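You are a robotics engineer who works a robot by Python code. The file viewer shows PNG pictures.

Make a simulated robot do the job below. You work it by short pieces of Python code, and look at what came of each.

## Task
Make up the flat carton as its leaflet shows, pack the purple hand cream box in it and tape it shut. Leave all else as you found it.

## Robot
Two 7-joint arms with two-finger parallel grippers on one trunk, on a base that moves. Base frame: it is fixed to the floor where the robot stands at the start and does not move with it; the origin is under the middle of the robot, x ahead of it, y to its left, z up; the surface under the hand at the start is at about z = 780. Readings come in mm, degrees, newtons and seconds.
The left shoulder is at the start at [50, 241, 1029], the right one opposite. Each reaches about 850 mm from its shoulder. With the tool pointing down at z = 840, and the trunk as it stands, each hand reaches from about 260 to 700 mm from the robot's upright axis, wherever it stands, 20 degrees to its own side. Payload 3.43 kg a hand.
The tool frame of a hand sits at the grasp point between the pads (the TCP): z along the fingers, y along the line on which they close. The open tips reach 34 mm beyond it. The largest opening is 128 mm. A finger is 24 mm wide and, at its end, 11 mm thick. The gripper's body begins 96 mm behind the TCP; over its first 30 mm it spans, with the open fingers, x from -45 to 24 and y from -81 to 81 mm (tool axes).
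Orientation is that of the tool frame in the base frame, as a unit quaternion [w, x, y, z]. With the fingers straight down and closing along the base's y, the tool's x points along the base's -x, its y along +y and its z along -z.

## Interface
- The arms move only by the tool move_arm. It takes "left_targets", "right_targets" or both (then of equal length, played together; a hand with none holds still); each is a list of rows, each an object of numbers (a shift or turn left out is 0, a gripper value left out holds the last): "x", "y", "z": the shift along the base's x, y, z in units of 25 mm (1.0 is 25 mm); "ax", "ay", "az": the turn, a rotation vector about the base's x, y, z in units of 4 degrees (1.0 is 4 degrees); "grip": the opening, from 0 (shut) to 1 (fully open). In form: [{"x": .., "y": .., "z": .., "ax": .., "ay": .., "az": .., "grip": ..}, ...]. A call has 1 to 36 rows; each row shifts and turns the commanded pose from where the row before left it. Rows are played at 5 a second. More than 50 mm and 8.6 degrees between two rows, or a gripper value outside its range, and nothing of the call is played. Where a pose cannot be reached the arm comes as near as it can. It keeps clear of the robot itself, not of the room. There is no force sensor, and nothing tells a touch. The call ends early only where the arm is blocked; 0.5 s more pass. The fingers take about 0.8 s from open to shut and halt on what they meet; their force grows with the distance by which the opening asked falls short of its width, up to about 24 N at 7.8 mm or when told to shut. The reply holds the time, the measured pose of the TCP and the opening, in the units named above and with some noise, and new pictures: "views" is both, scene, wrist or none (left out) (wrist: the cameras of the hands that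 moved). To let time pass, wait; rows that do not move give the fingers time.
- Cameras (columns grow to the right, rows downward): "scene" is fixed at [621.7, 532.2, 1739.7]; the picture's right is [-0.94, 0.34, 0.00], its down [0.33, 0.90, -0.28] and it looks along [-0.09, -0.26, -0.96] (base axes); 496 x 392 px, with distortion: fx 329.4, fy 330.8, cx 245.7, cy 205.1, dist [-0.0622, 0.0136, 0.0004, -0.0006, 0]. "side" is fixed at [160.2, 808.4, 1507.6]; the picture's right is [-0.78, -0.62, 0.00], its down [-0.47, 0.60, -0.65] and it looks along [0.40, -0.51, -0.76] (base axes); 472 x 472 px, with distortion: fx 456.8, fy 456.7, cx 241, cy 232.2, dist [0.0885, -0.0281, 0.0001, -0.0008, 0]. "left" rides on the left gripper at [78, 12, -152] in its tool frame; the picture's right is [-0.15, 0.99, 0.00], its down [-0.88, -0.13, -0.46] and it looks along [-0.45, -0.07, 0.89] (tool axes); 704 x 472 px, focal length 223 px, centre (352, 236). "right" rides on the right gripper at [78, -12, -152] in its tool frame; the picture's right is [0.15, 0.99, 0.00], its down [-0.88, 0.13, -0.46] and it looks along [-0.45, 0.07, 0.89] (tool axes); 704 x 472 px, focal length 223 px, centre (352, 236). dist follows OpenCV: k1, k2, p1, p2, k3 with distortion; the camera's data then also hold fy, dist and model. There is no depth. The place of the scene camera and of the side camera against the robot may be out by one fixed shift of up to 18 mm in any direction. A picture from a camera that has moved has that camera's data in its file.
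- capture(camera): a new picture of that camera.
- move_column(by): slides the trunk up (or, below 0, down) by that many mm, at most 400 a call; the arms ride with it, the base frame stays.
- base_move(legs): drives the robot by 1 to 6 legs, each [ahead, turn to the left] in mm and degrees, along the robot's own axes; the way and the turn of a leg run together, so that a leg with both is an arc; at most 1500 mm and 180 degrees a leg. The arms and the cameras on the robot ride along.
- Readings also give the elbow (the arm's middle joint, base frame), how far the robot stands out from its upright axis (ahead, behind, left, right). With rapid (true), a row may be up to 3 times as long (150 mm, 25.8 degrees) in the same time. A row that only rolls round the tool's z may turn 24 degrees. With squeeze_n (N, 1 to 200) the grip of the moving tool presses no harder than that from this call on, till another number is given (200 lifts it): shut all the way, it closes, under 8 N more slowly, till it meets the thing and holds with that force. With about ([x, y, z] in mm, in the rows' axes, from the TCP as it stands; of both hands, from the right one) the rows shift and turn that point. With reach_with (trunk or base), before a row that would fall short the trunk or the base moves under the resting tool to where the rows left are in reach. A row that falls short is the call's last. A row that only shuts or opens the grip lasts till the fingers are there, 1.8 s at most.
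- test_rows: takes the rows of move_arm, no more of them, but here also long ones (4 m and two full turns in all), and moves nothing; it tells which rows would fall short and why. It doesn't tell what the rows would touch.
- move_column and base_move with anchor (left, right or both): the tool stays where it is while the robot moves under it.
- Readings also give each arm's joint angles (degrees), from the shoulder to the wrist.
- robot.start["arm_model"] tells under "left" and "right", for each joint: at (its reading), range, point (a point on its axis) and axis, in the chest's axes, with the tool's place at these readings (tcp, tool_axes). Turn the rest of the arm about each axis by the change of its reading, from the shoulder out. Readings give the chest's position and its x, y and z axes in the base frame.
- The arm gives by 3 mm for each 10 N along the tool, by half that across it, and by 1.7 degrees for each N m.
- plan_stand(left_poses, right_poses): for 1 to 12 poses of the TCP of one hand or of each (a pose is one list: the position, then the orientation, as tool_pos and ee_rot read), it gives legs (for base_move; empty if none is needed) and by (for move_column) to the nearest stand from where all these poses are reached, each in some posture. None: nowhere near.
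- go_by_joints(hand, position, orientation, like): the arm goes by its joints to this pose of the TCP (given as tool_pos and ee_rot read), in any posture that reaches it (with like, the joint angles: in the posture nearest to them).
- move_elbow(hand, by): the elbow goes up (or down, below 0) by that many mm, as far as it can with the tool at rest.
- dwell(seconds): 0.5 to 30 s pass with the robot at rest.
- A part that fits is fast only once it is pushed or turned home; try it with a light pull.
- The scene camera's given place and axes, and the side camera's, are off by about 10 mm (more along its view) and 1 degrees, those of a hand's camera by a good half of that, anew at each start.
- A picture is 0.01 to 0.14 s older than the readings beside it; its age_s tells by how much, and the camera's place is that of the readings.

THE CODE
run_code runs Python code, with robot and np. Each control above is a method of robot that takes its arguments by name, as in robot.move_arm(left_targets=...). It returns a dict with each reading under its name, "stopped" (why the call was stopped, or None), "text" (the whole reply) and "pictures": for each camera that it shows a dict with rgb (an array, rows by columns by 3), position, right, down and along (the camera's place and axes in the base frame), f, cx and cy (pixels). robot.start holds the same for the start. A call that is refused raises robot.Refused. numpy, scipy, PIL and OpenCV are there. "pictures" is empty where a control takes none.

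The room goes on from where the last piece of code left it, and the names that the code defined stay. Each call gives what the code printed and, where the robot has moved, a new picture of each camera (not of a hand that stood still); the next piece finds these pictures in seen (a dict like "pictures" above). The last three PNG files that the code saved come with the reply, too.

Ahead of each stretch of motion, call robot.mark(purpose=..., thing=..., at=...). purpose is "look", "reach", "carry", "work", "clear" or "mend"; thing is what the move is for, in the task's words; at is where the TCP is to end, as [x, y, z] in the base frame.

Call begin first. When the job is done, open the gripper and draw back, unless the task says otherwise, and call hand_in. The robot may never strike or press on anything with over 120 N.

Request:
begin()

```text
The code runs in /workdir/runs/start0.
time: 0.0
left_tool_pos: [487.0, 304.5, 982.2]
left_ee_rot: [0.0, -0.001, 1.0, -0.001]
left_finger_gap: 128.2
left_joint angles: [104.1, 48.3, -75.9, 84.5, -82.3, 115.2, -140.9]
left_elbow: [262.4, 461.4, 1090.4]
right_tool_pos: [370.2, -36.3, 1039.7]
right_ee_rot: [0.0, 0.0, 1.0, 0.0]
right_finger_gap: 128.2
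right_joint angles: [110.4, 14.8, -67.9, 91.6, -67.4, 115.2, -94.2]
right_elbow: [333.5, -303.1, 1143.9]
trunk travel left (down, up): [-200.0, 201.0]
robot x, y, heading: [-1.1, -0.7, -0.0]
stands out: [533.0, 280.0, 527.0, 367.0]
chest position: [1.5, -0.7, 1029.5]
chest axes: [[1.0, 0.0, 0.0], [0.0, 1.0, 0.0], [0.0, 0.0, 1.0]]
at 0 s; pictures: scene, right, left, side
```

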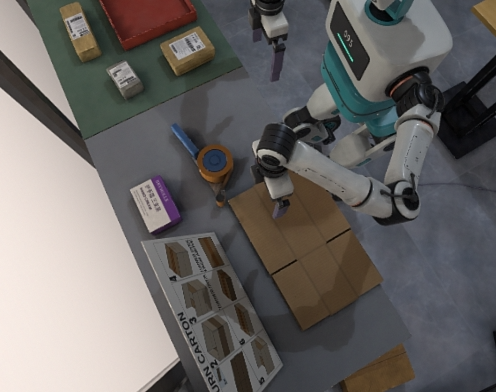

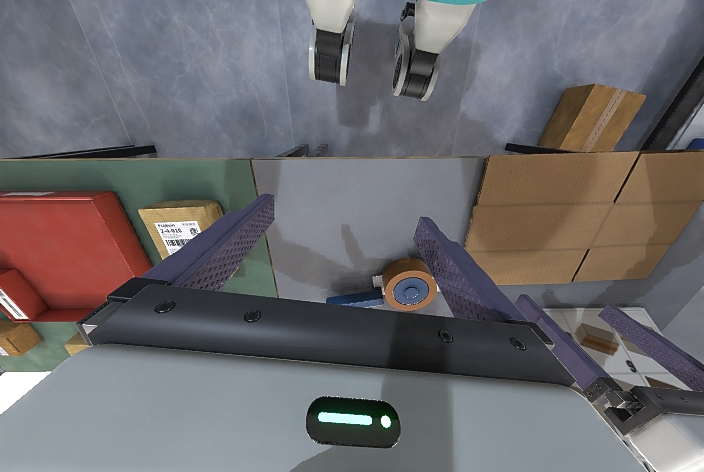

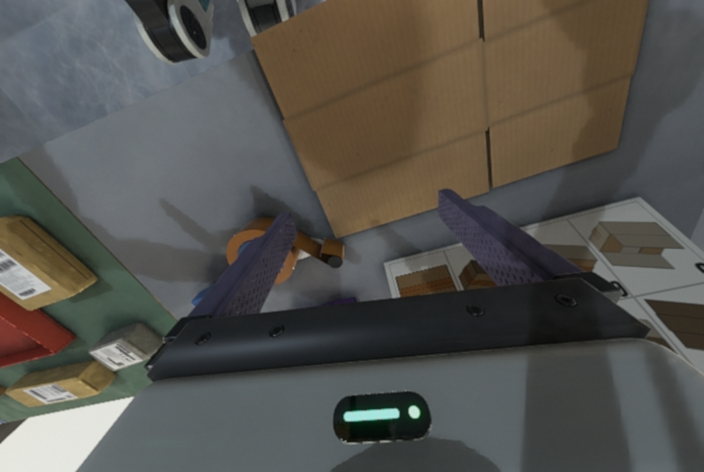

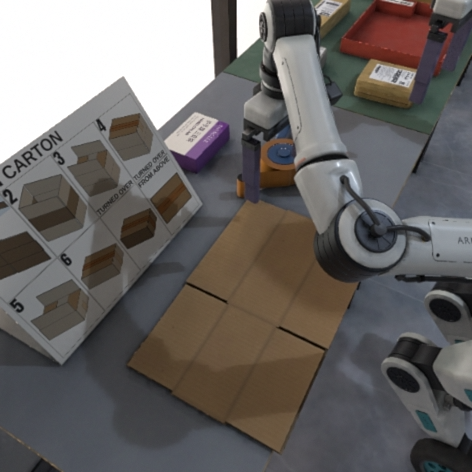

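```python
from PIL import Image
import cv2, json
print(robot.start.keys())
for k,v in robot.start['pictures'].items():
    print(k, {a:(b if a!='rgb' else b.shape) for a,b in v.items()})
print(robot.start['arm_model'])
def up(p, box, s, name):
    im = Image.fromarray(p['rgb']).crop(box)
    im = im.resize((int(im.width*s), int(im.height*s)), Image.LANCZOS)
    im.save(name)
P0 = robot.start['pictures']
up(P0['side'], (0,60,220,380), 4, 'a.png')
up(P0['scene'], (130,220,300,392), 6, 'b.png')
up(P0['scene'], (110,100,400,340), 4, 'c.png')
```

```text
dict_keys(['stopped', 'text', 'time', 'left_tool_pos', 'left_ee_rot', 'left_finger_gap', 'left_joint angles', 'left_elbow', 'right_tool_pos', 'right_ee_rot', 'right_finger_gap', 'right_joint angles', 'right_elbow', 'trunk travel left (down, up)', 'robot x, y, heading', 'stands out', 'chest position', 'chest axes', 'pictures', 'arm_model'])
scene {'position': array([ 621.7,  532.2, 1739.7]), 'right': array([-0.94  ,  0.3411,  0.    ]), 'down': array([ 0.3279,  0.9037, -0.2752]), 'along': array([-0.0939, -0.2587, -0.9614]), 'f': 329.4, 'cx': 245.7, 'cy': 205.1, 'fy': 330.8, 'dist': array([-0.0622,  0.0136,  0.0004, -0.0006,  0.    ]), 'model': 'radial', 'age_s': 0.096, 'rgb': (392, 496, 3)}
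right {'position': array([ 293.1,  -46.1, 1192.4]), 'right': array([-0.1458,  0.9893,  0.    ]), 'down': array([0.8807, 0.1298, 0.4555]), 'along': array([ 0.4507,  0.0664, -0.8902]), 'f': 222.7, 'cx': 352.0, 'cy': 236.0, 'age_s': 0.032, 'rgb': (472, 704, 3)}
left {'position': array([ 407.7,  316.1, 1133.6]), 'right': array([ 0.1462,  0.9893, -0.0012]), 'down': array([ 0.8799, -0.1295,  0.4572]), 'along': array([ 0.4521, -0.0679, -0.8894]), 'f': 222.7, 'cx': 352.0, 'cy': 236.0, 'age_s': 0.029, 'rgb': (472, 704, 3)}
side {'position': array([ 160.2,  808.4, 1507.6]), 'right': array([-0.7841, -0.6207,  0.    ]), 'down': array([-0.4737,  0.5983, -0.6462]), 'along': array([ 0.4011, -0.5067, -0.7631]), 'f': 456.8, 'cx': 241.0, 'cy': 232.2, 'fy': 456.7, 'dist': array([ 0.0885, -0.0281,  0.0001, -0.0008,  0.    ]), 'model': 'radial', 'age_s': 0.091, 'rgb': (472, 472, 3)}
{'left': {'at': [104.08, 48.35, -75.94, 84.5, -82.27, 115.16, -140.85], 'range': [[-66.0, 170.0], [-23.0, 147.0], [-147.0, 147.0], [2.0, 144.0], [-164.0, 164.0], [-115.0, 115.0], [-172.0, 172.0]], 'point': [[50.0, 176.8, 0.0], [50.0, 241.2, 0.0], [109.9, 310.6, 15.0], [262.7, 459.9, 58.4], [341.8, 421.3, 101.6], [485.1, 305.0, 188.5], [485.1, 304.9, 133.5]], 'axis': [[0.0, -1.0, 0.0], [-0.2433, 0.0, 0.97], [-0.6446, -0.7472, -0.1617], [0.4121, -0.1614, -0.8967], [-0.7028, 0.5701, -0.4256], [0.6301, 0.7765, -0.0003], [-0.0001, 0.0005, 1.0]], 'slides': [False, False, False, False, False, False, False], 'tcp': [485.2, 304.9, -47.5], 'tool_axes': [[-1.0, -0.0016, -0.0001], [-0.0016, 1.0, -0.0005], [0.0001, -0.0005, -1.0]]}, 'right': {'at': [110.37, 14.78, -67.93, 91.56, -67.36, 115.16, -94.2], 'range': [[-66.0, 170.0], [-23.0, 147.0], [-147.0, 147.0], [2.0, 144.0], [-164.0, 164.0], [-115.0, 115.0], [-172.0, 172.0]],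 'point': [[50.0, -176.7, 0.0], [50.0, -241.1, 0.0], [134.3, -264.9, 31.3], [332.8, -302.3, 113.0], [357.4, -220.3, 160.8], [370.9, -36.1, 247.5], [370.8, -36.1, 192.5]], 'axis': [[0.0, -1.0, 0.0], [0.348, 0.0, -0.9375], [0.9065, -0.2551, 0.3365], [-0.4124, -0.3633, 0.8354], [0.0662, 0.9027, 0.4252], [-0.9973, 0.0731, 0.0002], [-0.0002, 0.0, -1.0]], 'slides': [False, False, False, False, False, False, False], 'tcp': [370.8, -36.1, 11.5], 'tool_axes': [[-1.0, -0.0002, 0.0002], [-0.0002, 1.0, 0.0], [-0.0002, 0.0, -1.0]]}}
at 0 s; pictures: a.png, b.png, c.png
```

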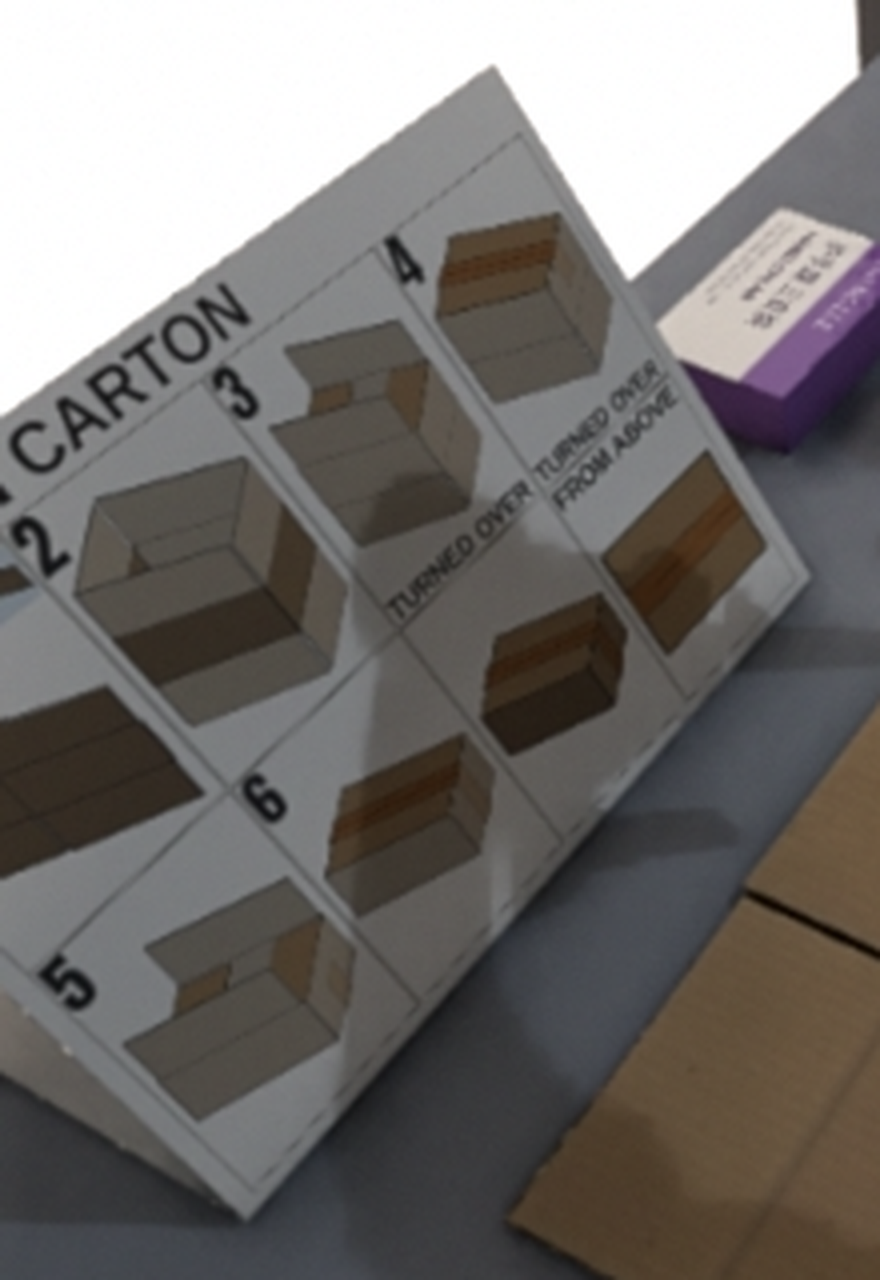

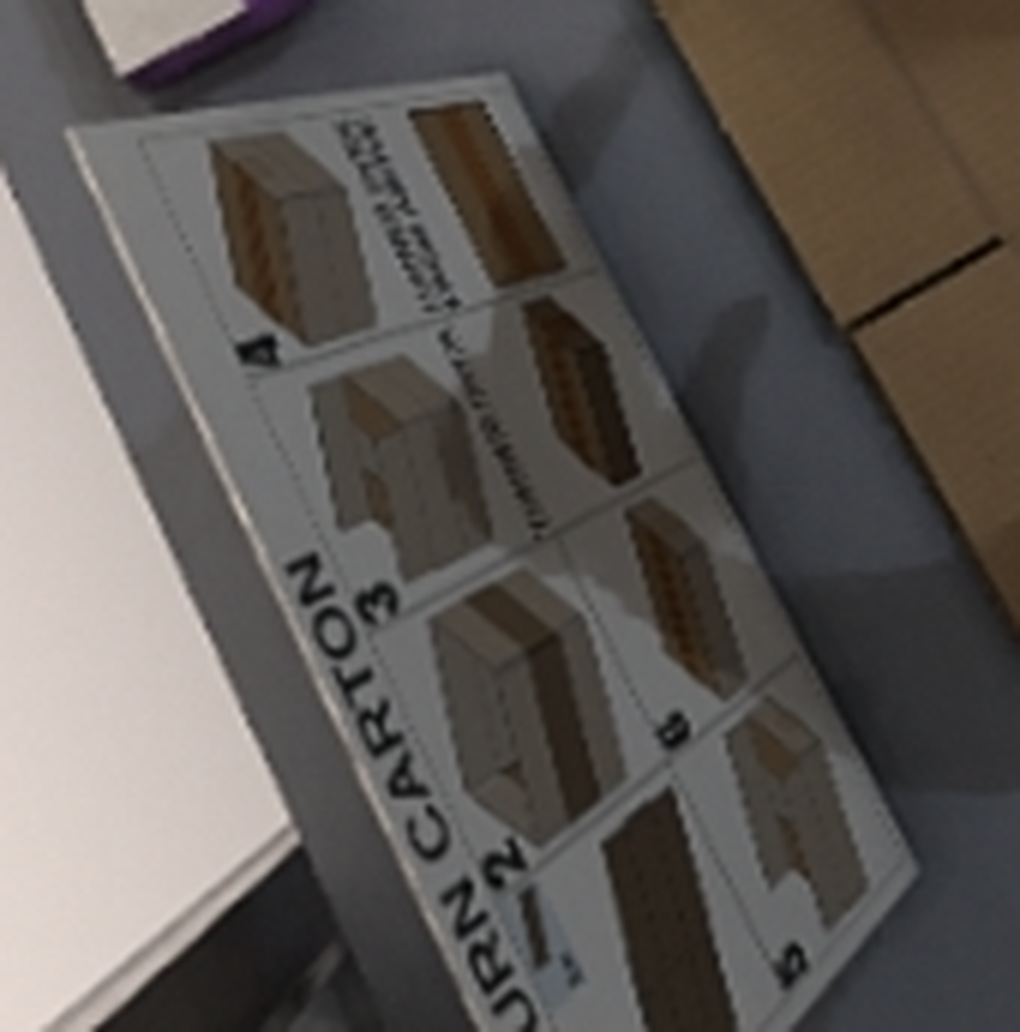

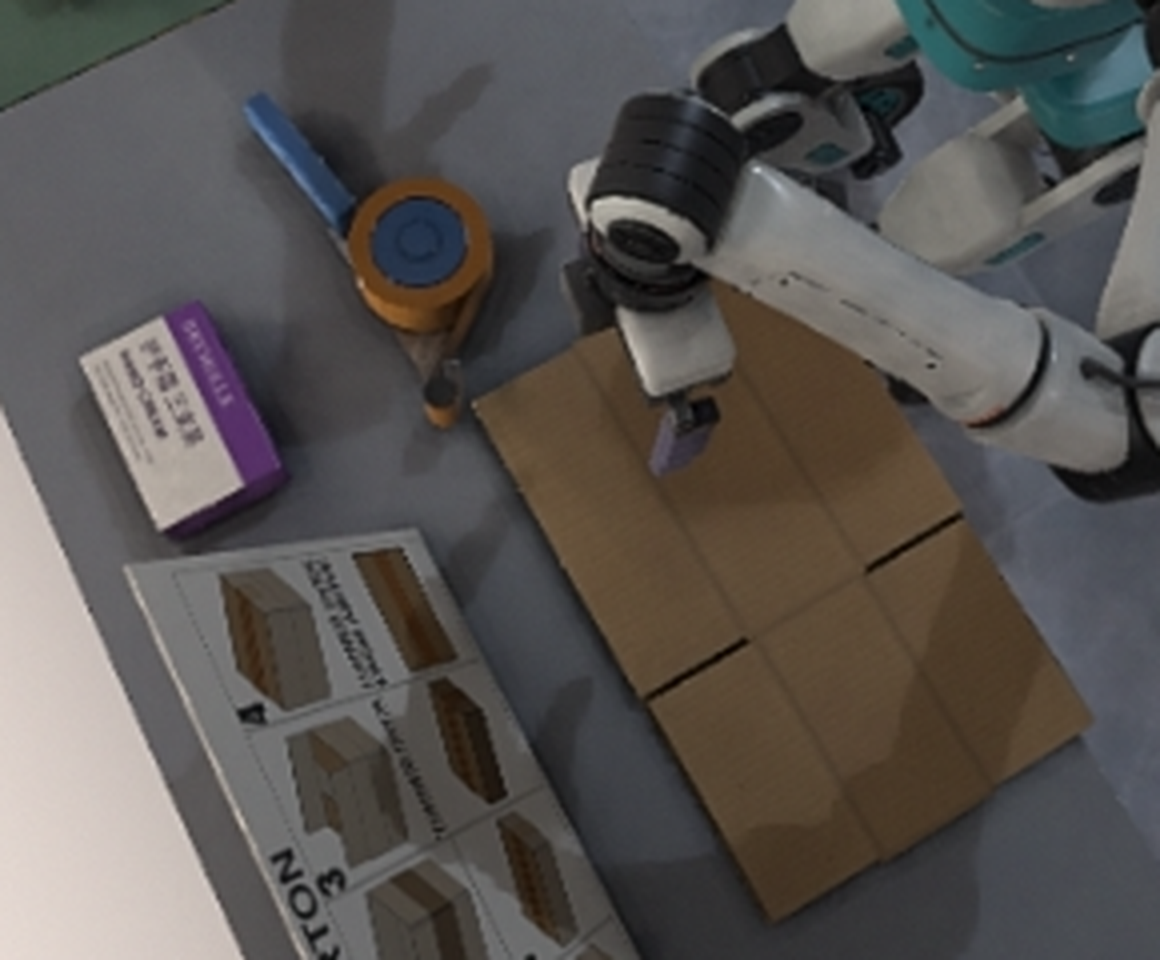

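```python
import datetime
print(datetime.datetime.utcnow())
from scipy.spatial.transform import Rotation as Rot
def cap(cam, n=1):
    ims=[]
    for i in range(n):
        r = robot.capture(camera=cam)
        p = r['pictures'][cam]
        ims.append(p['rgb'].astype(np.float32))
    p = dict(p); p['rgb']=np.clip(np.mean(ims,0),0,255).astype(np.uint8)
    return p
def Kof(p):
    return np.array([[p['f'],0,p['cx']],[0,p.get('fy',p['f']),p['cy']],[0,0,1.]])
def Rof(p):
    R=np.array([p['right'],p['down'],p['along']],float)
    u,s,vt=np.linalg.svd(R); return u@vt
def proj(p, X):
    X=np.asarray(X,float); sh=X.shape[:-1]; X=X.reshape(-1,3)
    c=(X-p['position'])@Rof(p).T
    x=c[:,0]/c[:,2]; y=c[:,1]/c[:,2]
    d=p.get('dist',None)
    if d is not None:
        k1,k2,p1,p2,k3=d; r2=x*x+y*y; f=1+k1*r2+k2*r2**2+k3*r2**3
        x,y=x*f+2*p1*x*y+p2*(r2+2*x*x), y*f+p1*(r2+2*y*y)+2*p2*x*y
    uv=np.stack([p['f']*x+p['cx'], p.get('fy',p['f'])*y+p['cy']],-1)
    uv[c[:,2]<=1]=-1e4
    return uv.reshape(sh+(2,))
def ray(p,uv):
    uv=np.asarray(uv,float).reshape(-1,1,2)
    d=p.get('dist',None)
    n=cv2.undistortPoints(uv,Kof(p),np.array(d) if d is not None else None).reshape(-1,2)
    v=np.c_[n,np.ones(len(n))]@Rof(p)
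    return v/np.linalg.norm(v,axis=1,keepdims=True)
def onz(p,uv,z):
    v=ray(p,uv); t=(z-p['position'][2])/v[:,2]
    return (p['position']+v*t[:,None]).squeeze()
def tri(obs):
    A=np.zeros((3,3)); b=np.zeros(3)
    for p,uv in obs:
        v=ray(p,uv)[0]; M=np.eye(3)-np.outer(v,v); A+=M; b+=M@p['position']
    X=np.linalg.solve(A,b)
    return X,[np.round(proj(p,X)-np.array(uv),1) for p,uv in obs]
def plane_view(p,O,U,V,w,h,s):
    uu,vv=np.meshgrid(np.arange(int(w*s))/s,np.arange(int(h*s))/s)
    X=np.array(O,float)+uu[...,None]*np.array(U,float)+vv[...,None]*np.array(V,float)
    m=proj(p,X).astype(np.float32)
    return cv2.remap(p['rgb'],m[...,0],m[...,1],cv2.INTER_CUBIC)
def top(p,x0,x1,y0,y1,z,s=2,grid=50,gain=1.0):
    # up = +x, left = +y
    im=plane_view(p,[x1,y1,z],[0,-1,0],[-1,0,0],y1-y0,x1-x0,s)
    im=np.clip(im.astype(np.float32)*gain,0,255).astype(np.uint8).copy()
    if grid:
        for x in range(int(np.ceil(x0/grid)*grid),int(x1)+1,grid):
            r=int((x1-x)*s); cv2.line(im,(0,r),(8,r),(255,255,0),1); cv2.putText(im,str(x),(10,r+4),0,0.4,(255,255,0),1)
            for y in range(int(np.ceil(y0/grid)*grid),int(y1)+1,grid):
                c=int((y1-y)*s); cv2.drawMarker(im,(c,r),(0,255,255),cv2.MARKER_CROSS,5,1)
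        for y in range(int(np.ceil(y0/grid)*grid),int(y1)+1,grid):
            c=int((y1-y)*s); cv2.putText(im,str(y),(c-12,12),0,0.4,(255,255,0),1)
    return im
def save(im,name): Image.fromarray(im).save(name)
A={c:cap(c,8) for c in ['scene','side','left','right']}
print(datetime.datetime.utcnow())
save(top(A['scene'],250,950,-250,850,780,1.3,gain=1.5),'a.png')
save(top(A['side'],250,950,-250,850,780,1.3,gain=1.5),'b.png')
save(top(A['left'],250,950,-250,850,780,1.3,gain=1.5),'c.png')
```

```text
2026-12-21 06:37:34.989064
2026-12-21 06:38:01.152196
at 0 s; pictures: a.png, b.png, c.png
```

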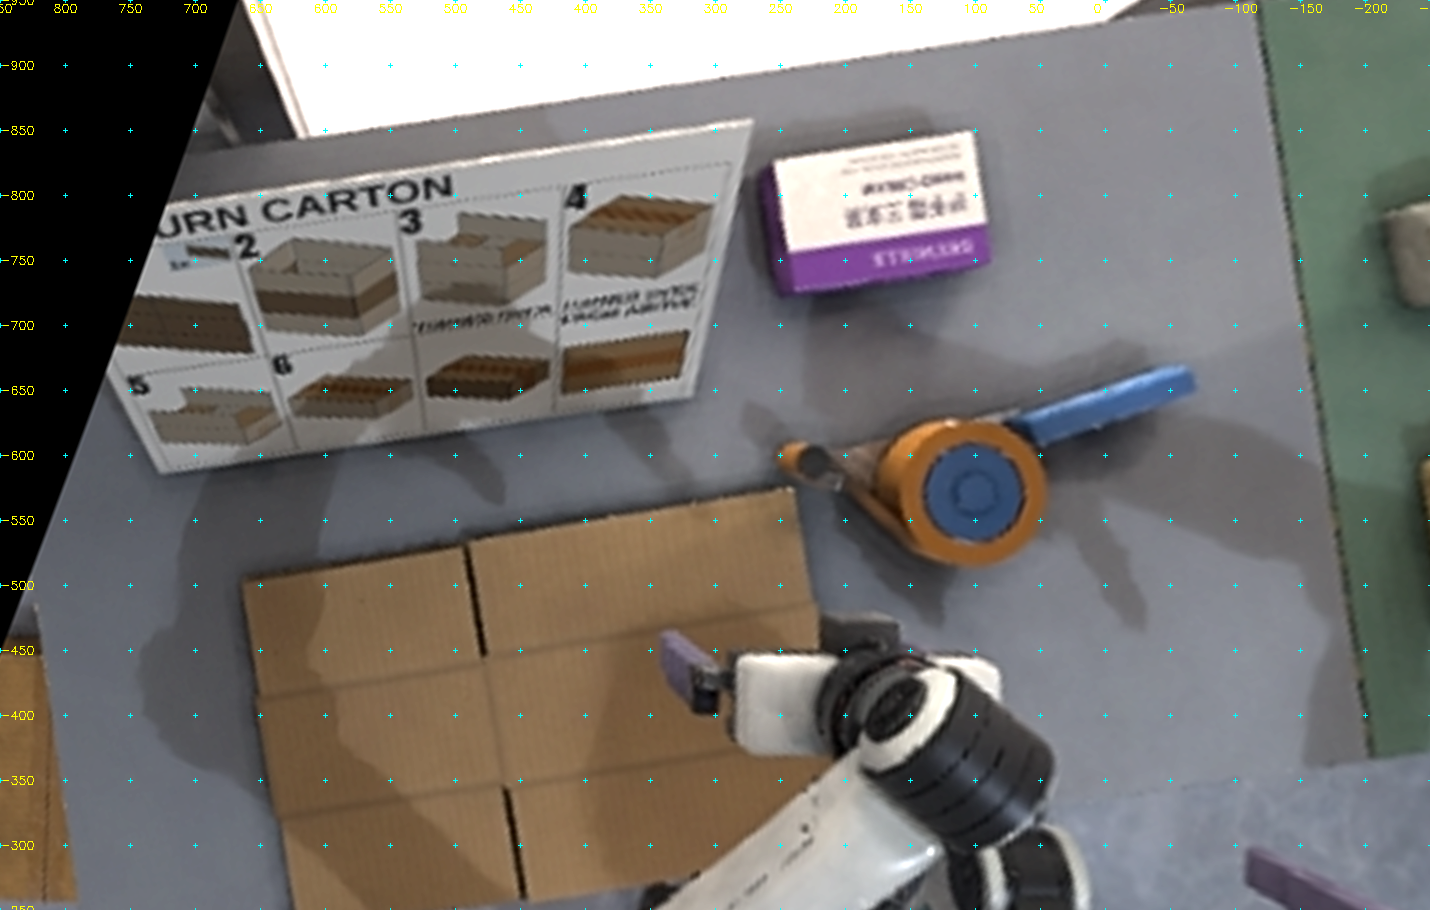

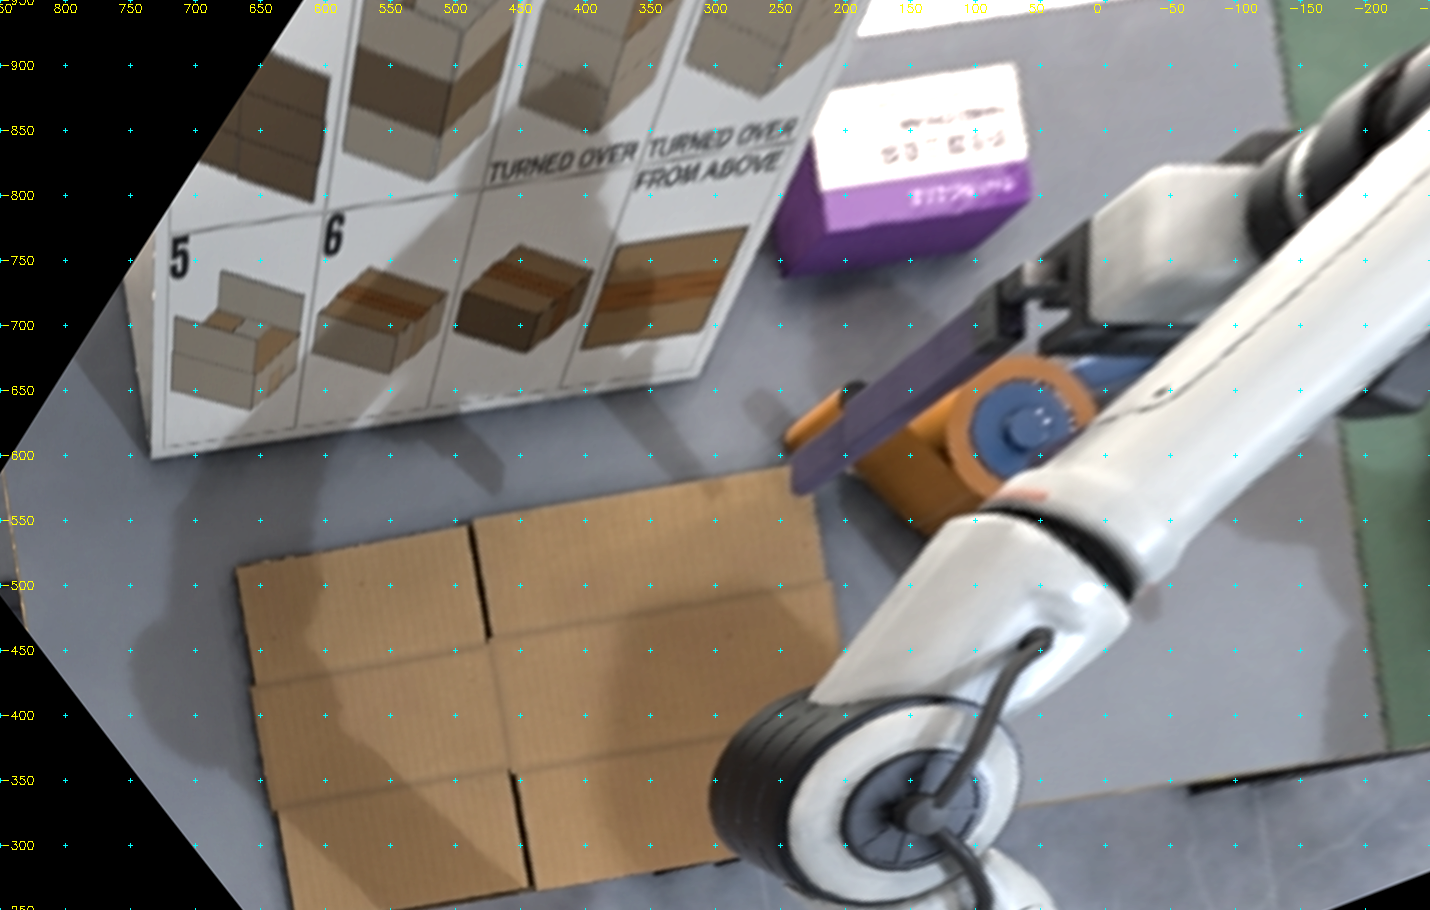

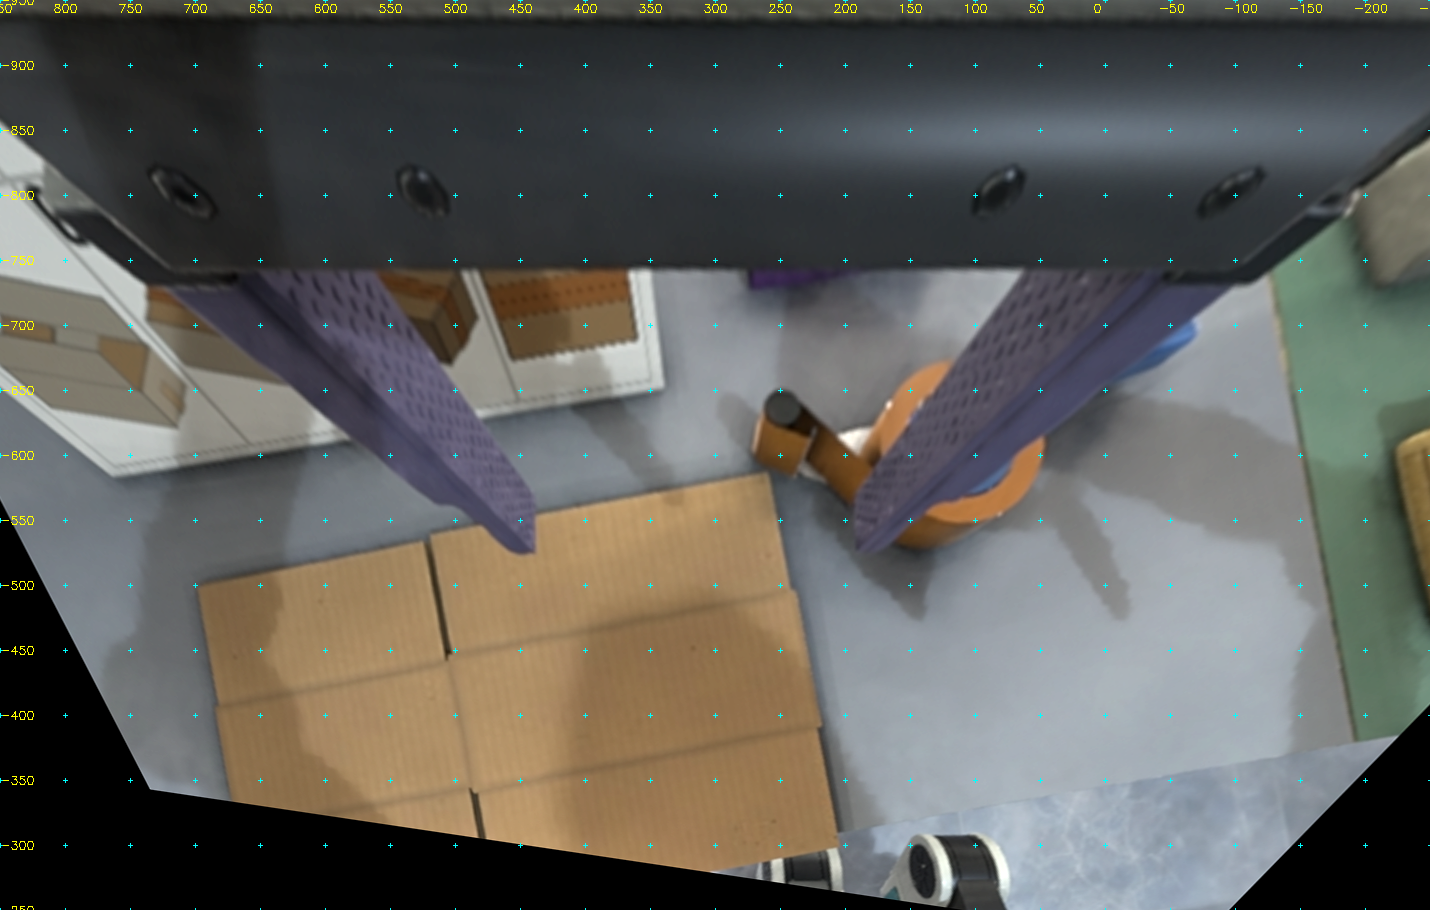

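```python
def gam(im,g=0.7,gain=1.0): return np.clip(255*((im/255.)*gain)**g,0,255).astype(np.uint8)
# leaflet corners
s=A['side']; sc=A['scene']
TR,_=tri([(s,(494/4-.5,60+66/4-.5)),(sc,(130+68/6-.5,220+130/6-.5))]); print(TR,_)
BR,_=tri([(s,(811/4-.5,60+578/4-.5)),(sc,(130+505/6-.5,220+72/6-.5))]); print(BR,_)
BL,_=tri([(s,(248/4-.5,60+1218/4-.5)),(sc,(130+918/6-.5,220+872/6-.5))]); print(BL,_)
U=(BR-BL); w=np.linalg.norm(U); U/=w; V=BR-TR; h=np.linalg.norm(V); V/=h
O=BL-V*h
save(gam(plane_view(s,O,U,V,w,h,3.5),0.8,1.5),'a.png')
save(gam(plane_view(sc,O,U,V,w,h,3.5),0.8,1.5),'b.png')
up(A['right'],(300,130,704,400),3.5,'c.png')
```

```text
[ 791.14122513  348.45573921 1054.1332997 ] [array([ 1.4, -0.3]), array([-0.3,  1.1])]
[646.04097804 324.29119305 798.37571399] [array([ 1.3, -0.4]), array([-0.3,  1. ])]
[589.16145424 729.67891216 790.20494565] [array([ 3.2, -1.1]), array([-0.1,  2. ])]
at 0 s; pictures: a.png, b.png, c.png
```

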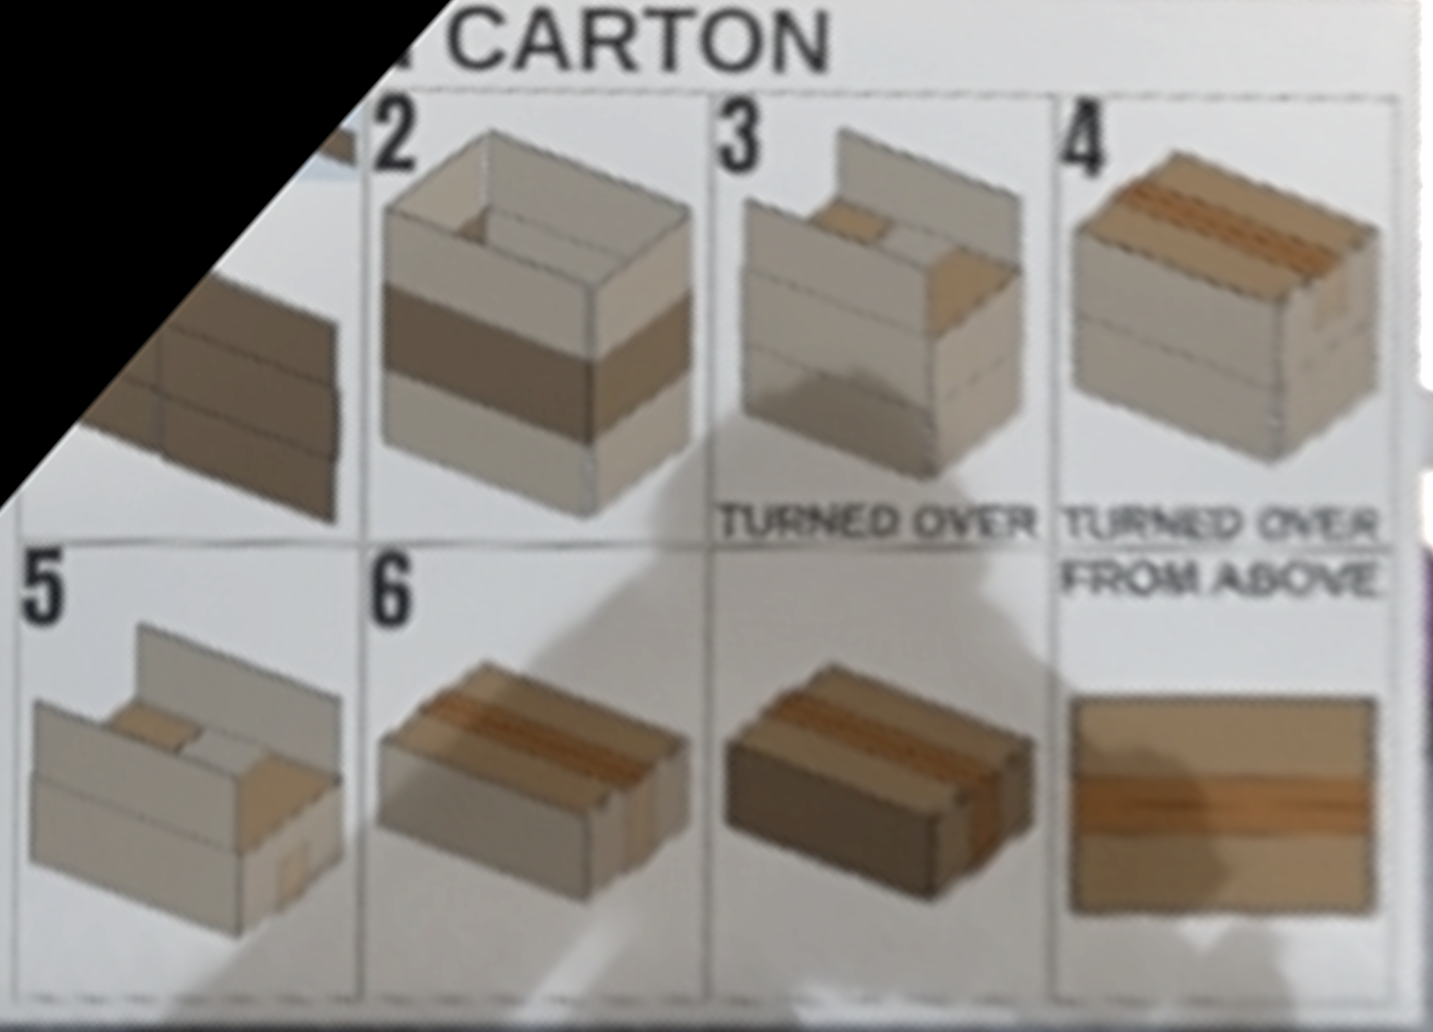

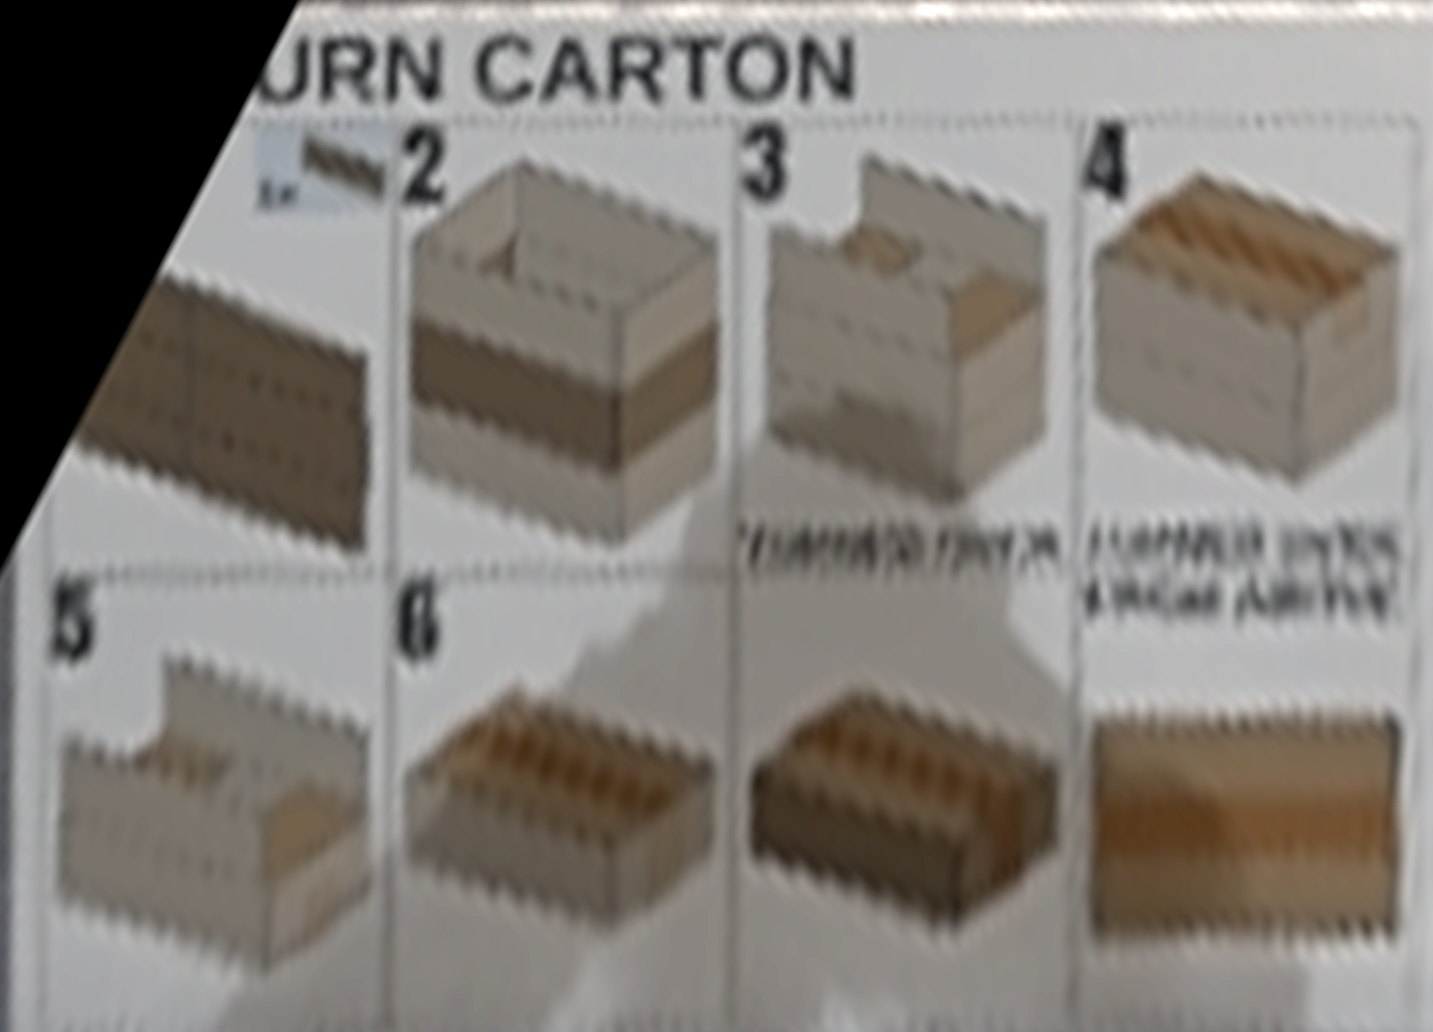

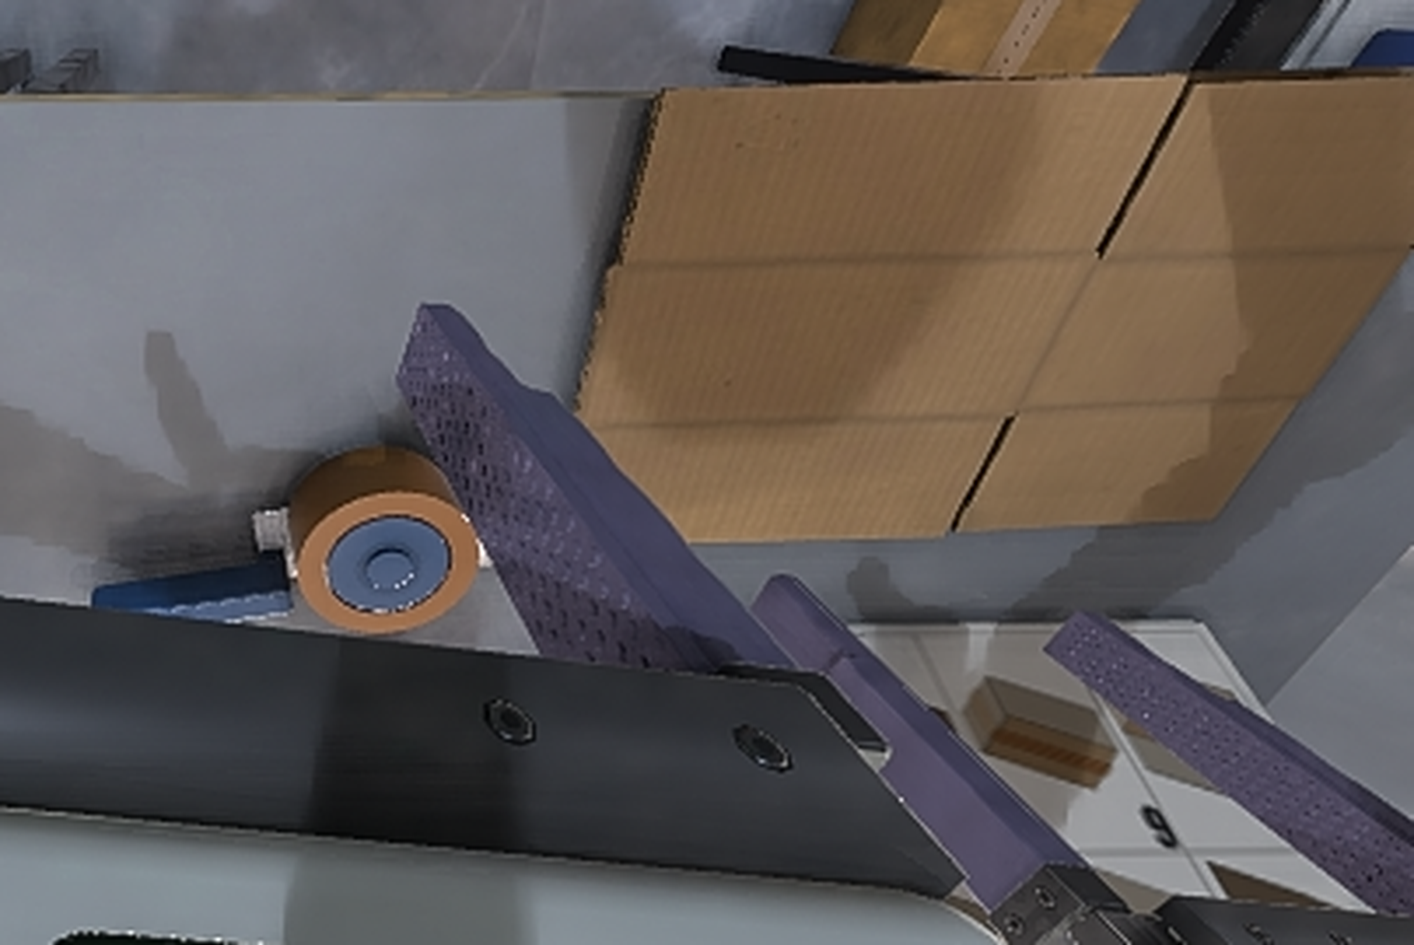

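```python
def zoom(p,box,s,name=None,g=0.8,gain=1.2,step=20,pts=None,lines=None):
    x0,y0,x1,y1=box
    uu,vv=np.meshgrid(x0+np.arange(int((x1-x0)*s))/s,y0+np.arange(int((y1-y0)*s))/s)
    im=cv2.remap(p['rgb'],uu.astype(np.float32),vv.astype(np.float32),cv2.INTER_CUBIC)
    im=gam(im,g,gain).copy()
    if step:
        for x in range(int(np.ceil(x0/step)*step),x1,step):
            c=int(round((x-x0)*s)); cv2.line(im,(c,0),(c,6),(255,255,0),1); cv2.putText(im,str(x),(c-10,18),0,0.38,(255,255,0),1)
        for y in range(int(np.ceil(y0/step)*step),y1,step):
            r=int(round((y-y0)*s)); cv2.line(im,(0,r),(6,r),(255,255,0),1); cv2.putText(im,str(y),(8,r+4),0,0.38,(255,255,0),1)
    def tp(X):
        q=proj(p,X); return (q-[x0,y0])*s
    if pts is not None:
        for q in tp(np.array(pts,float).reshape(-1,3)):
            if abs(q).max()<1e4: cv2.drawMarker(im,(int(round(q[0])),int(round(q[1]))),(255,0,0),cv2.MARKER_CROSS,9,1)
    if lines is not None:
        for L in lines:
            L=np.array(L,float)
            D=np.concatenate([np.linspace(L[i],L[i+1],8) for i in range(len(L)-1)])
            q=tp(D)
            for i in range(len(q)-1):
                if abs(q[i:i+2]).max()<5000: cv2.line(im,tuple(np.round(q[i]*16).astype(int)),tuple(np.round(q[i+1]*16).astype(int)),(0,255,0),1,cv2.LINE_AA,4)
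    if name: save(im,name)
    return im
def hcat(ims):
    h=max(i.shape[0] for i in ims)
    return np.concatenate([np.pad(i,((0,h-i.shape[0]),(0,4),(0,0))) for i in ims],1)
def vcat(ims):
    w=max(i.shape[1] for i in ims)
    return np.concatenate([np.pad(i,((0,4),(0,w-i.shape[1]),(0,0))) for i in ims],0)
save(hcat([zoom(A['scene'],(160,115,250,215),8,step=10),zoom(A['side'],(225,120,315,210),8,step=10)]),'a.png')
zoom(A['left'],(180,195,370,325),7,'b.png',step=10)
zoom(A['right'],(315,240,465,325),9,'c.png',step=10);
```

```text
at 0 s; pictures: a.png, b.png, c.png
```

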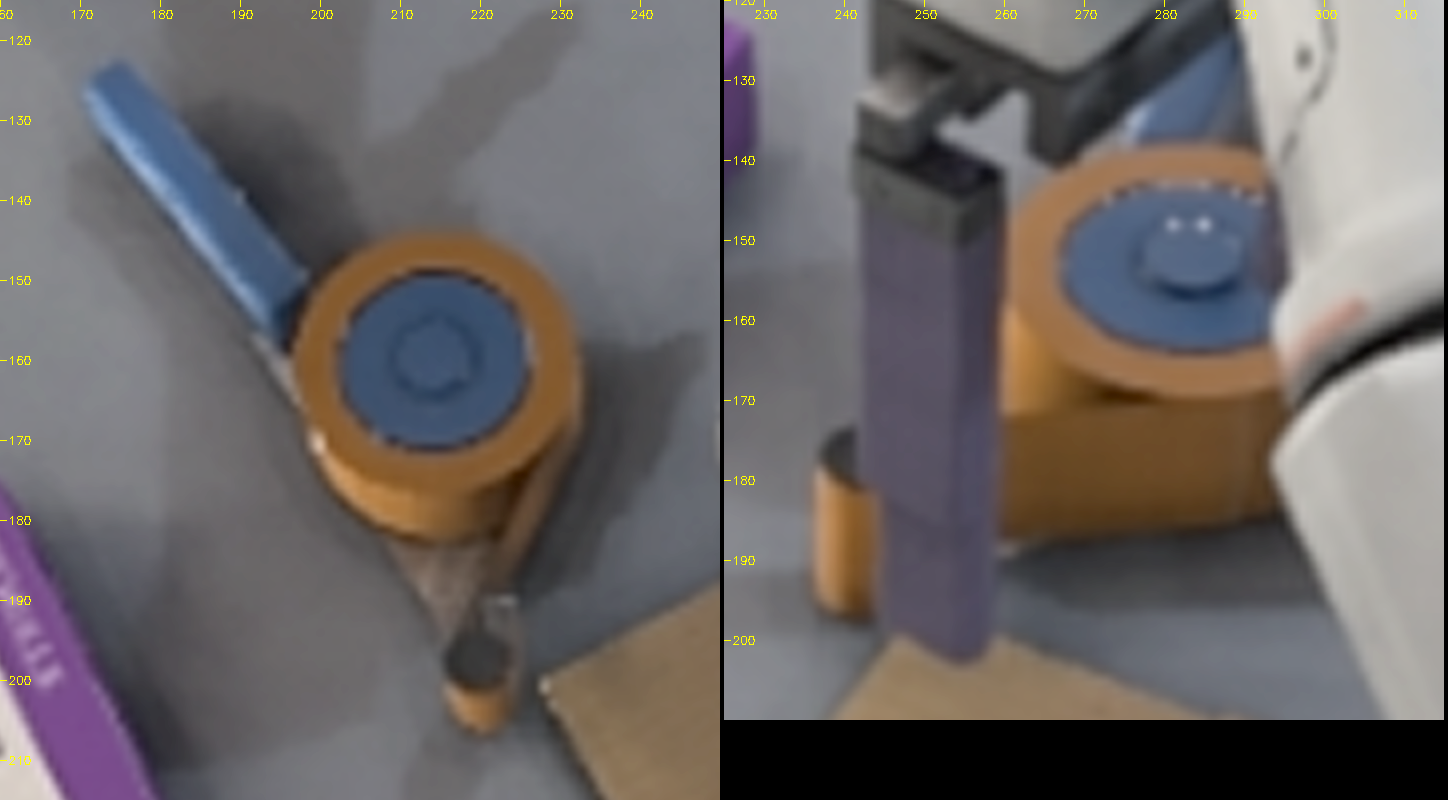

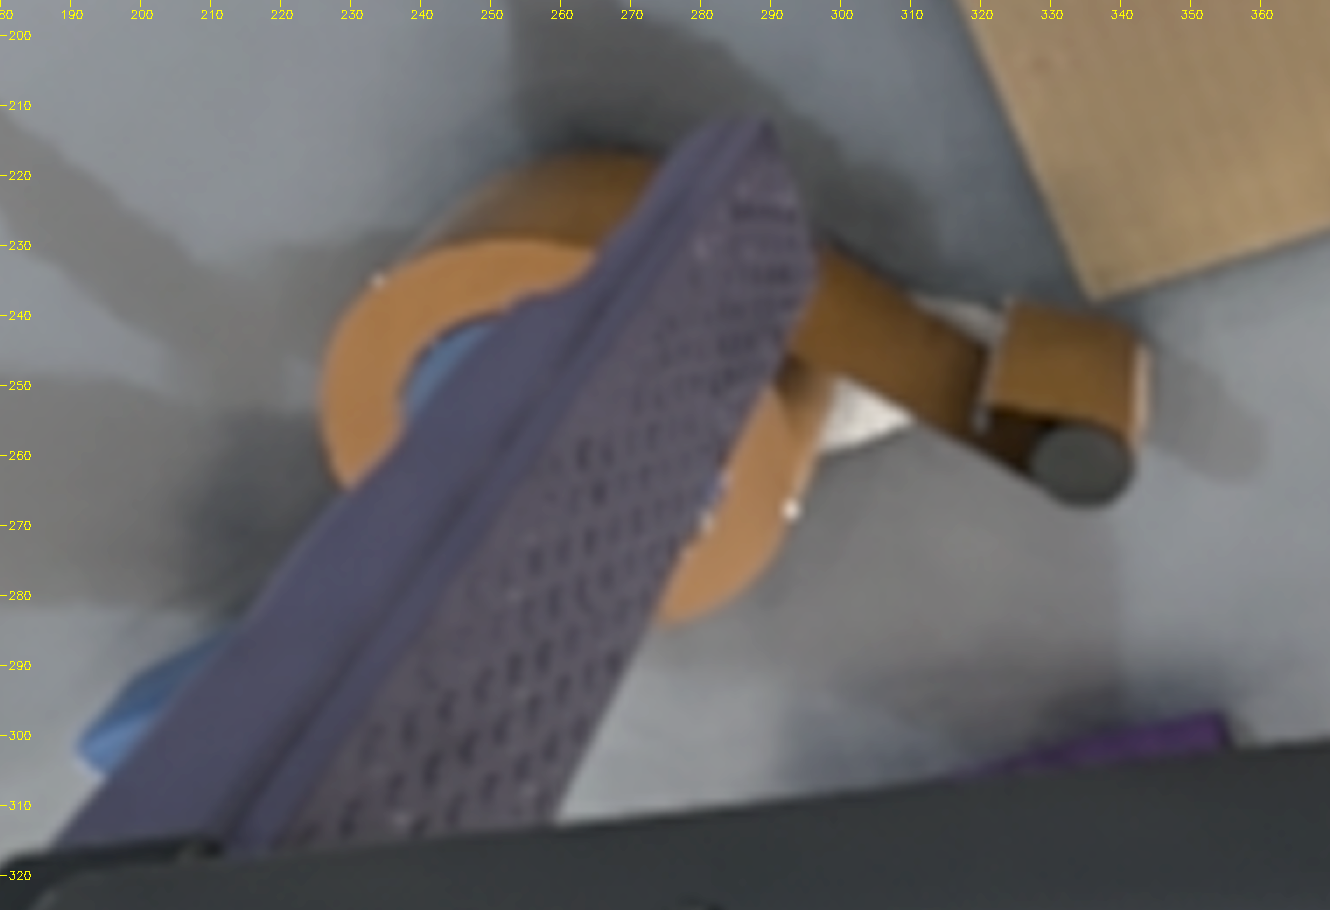

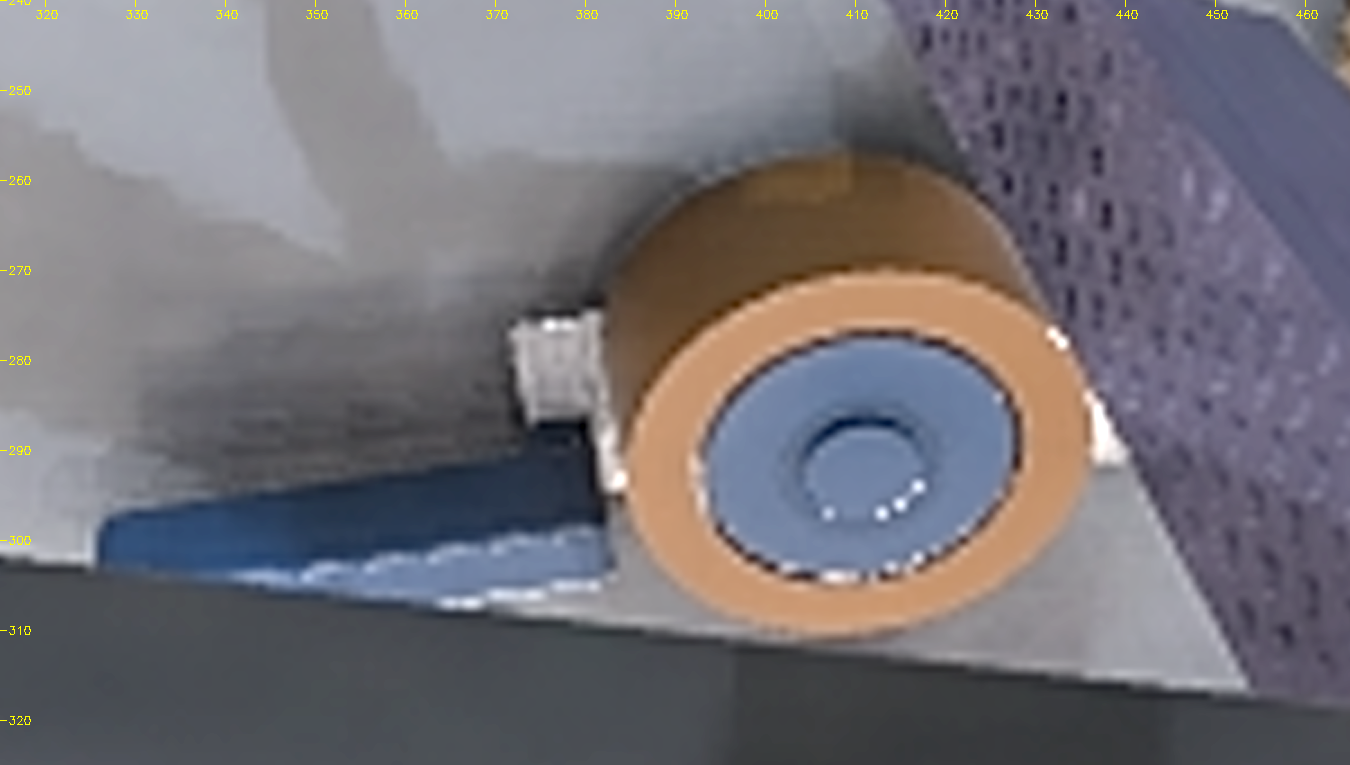

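```python
zoom(A['scene'],(215,160,395,340),6,'a.png',step=10)
zoom(A['side'],(110,190,370,465),4.5,'b.png',step=20)
zoom(A['left'],(230,0,680,290),3.2,'c.png',step=20);
```

```text
at 0 s; pictures: a.png, b.png, c.png
```

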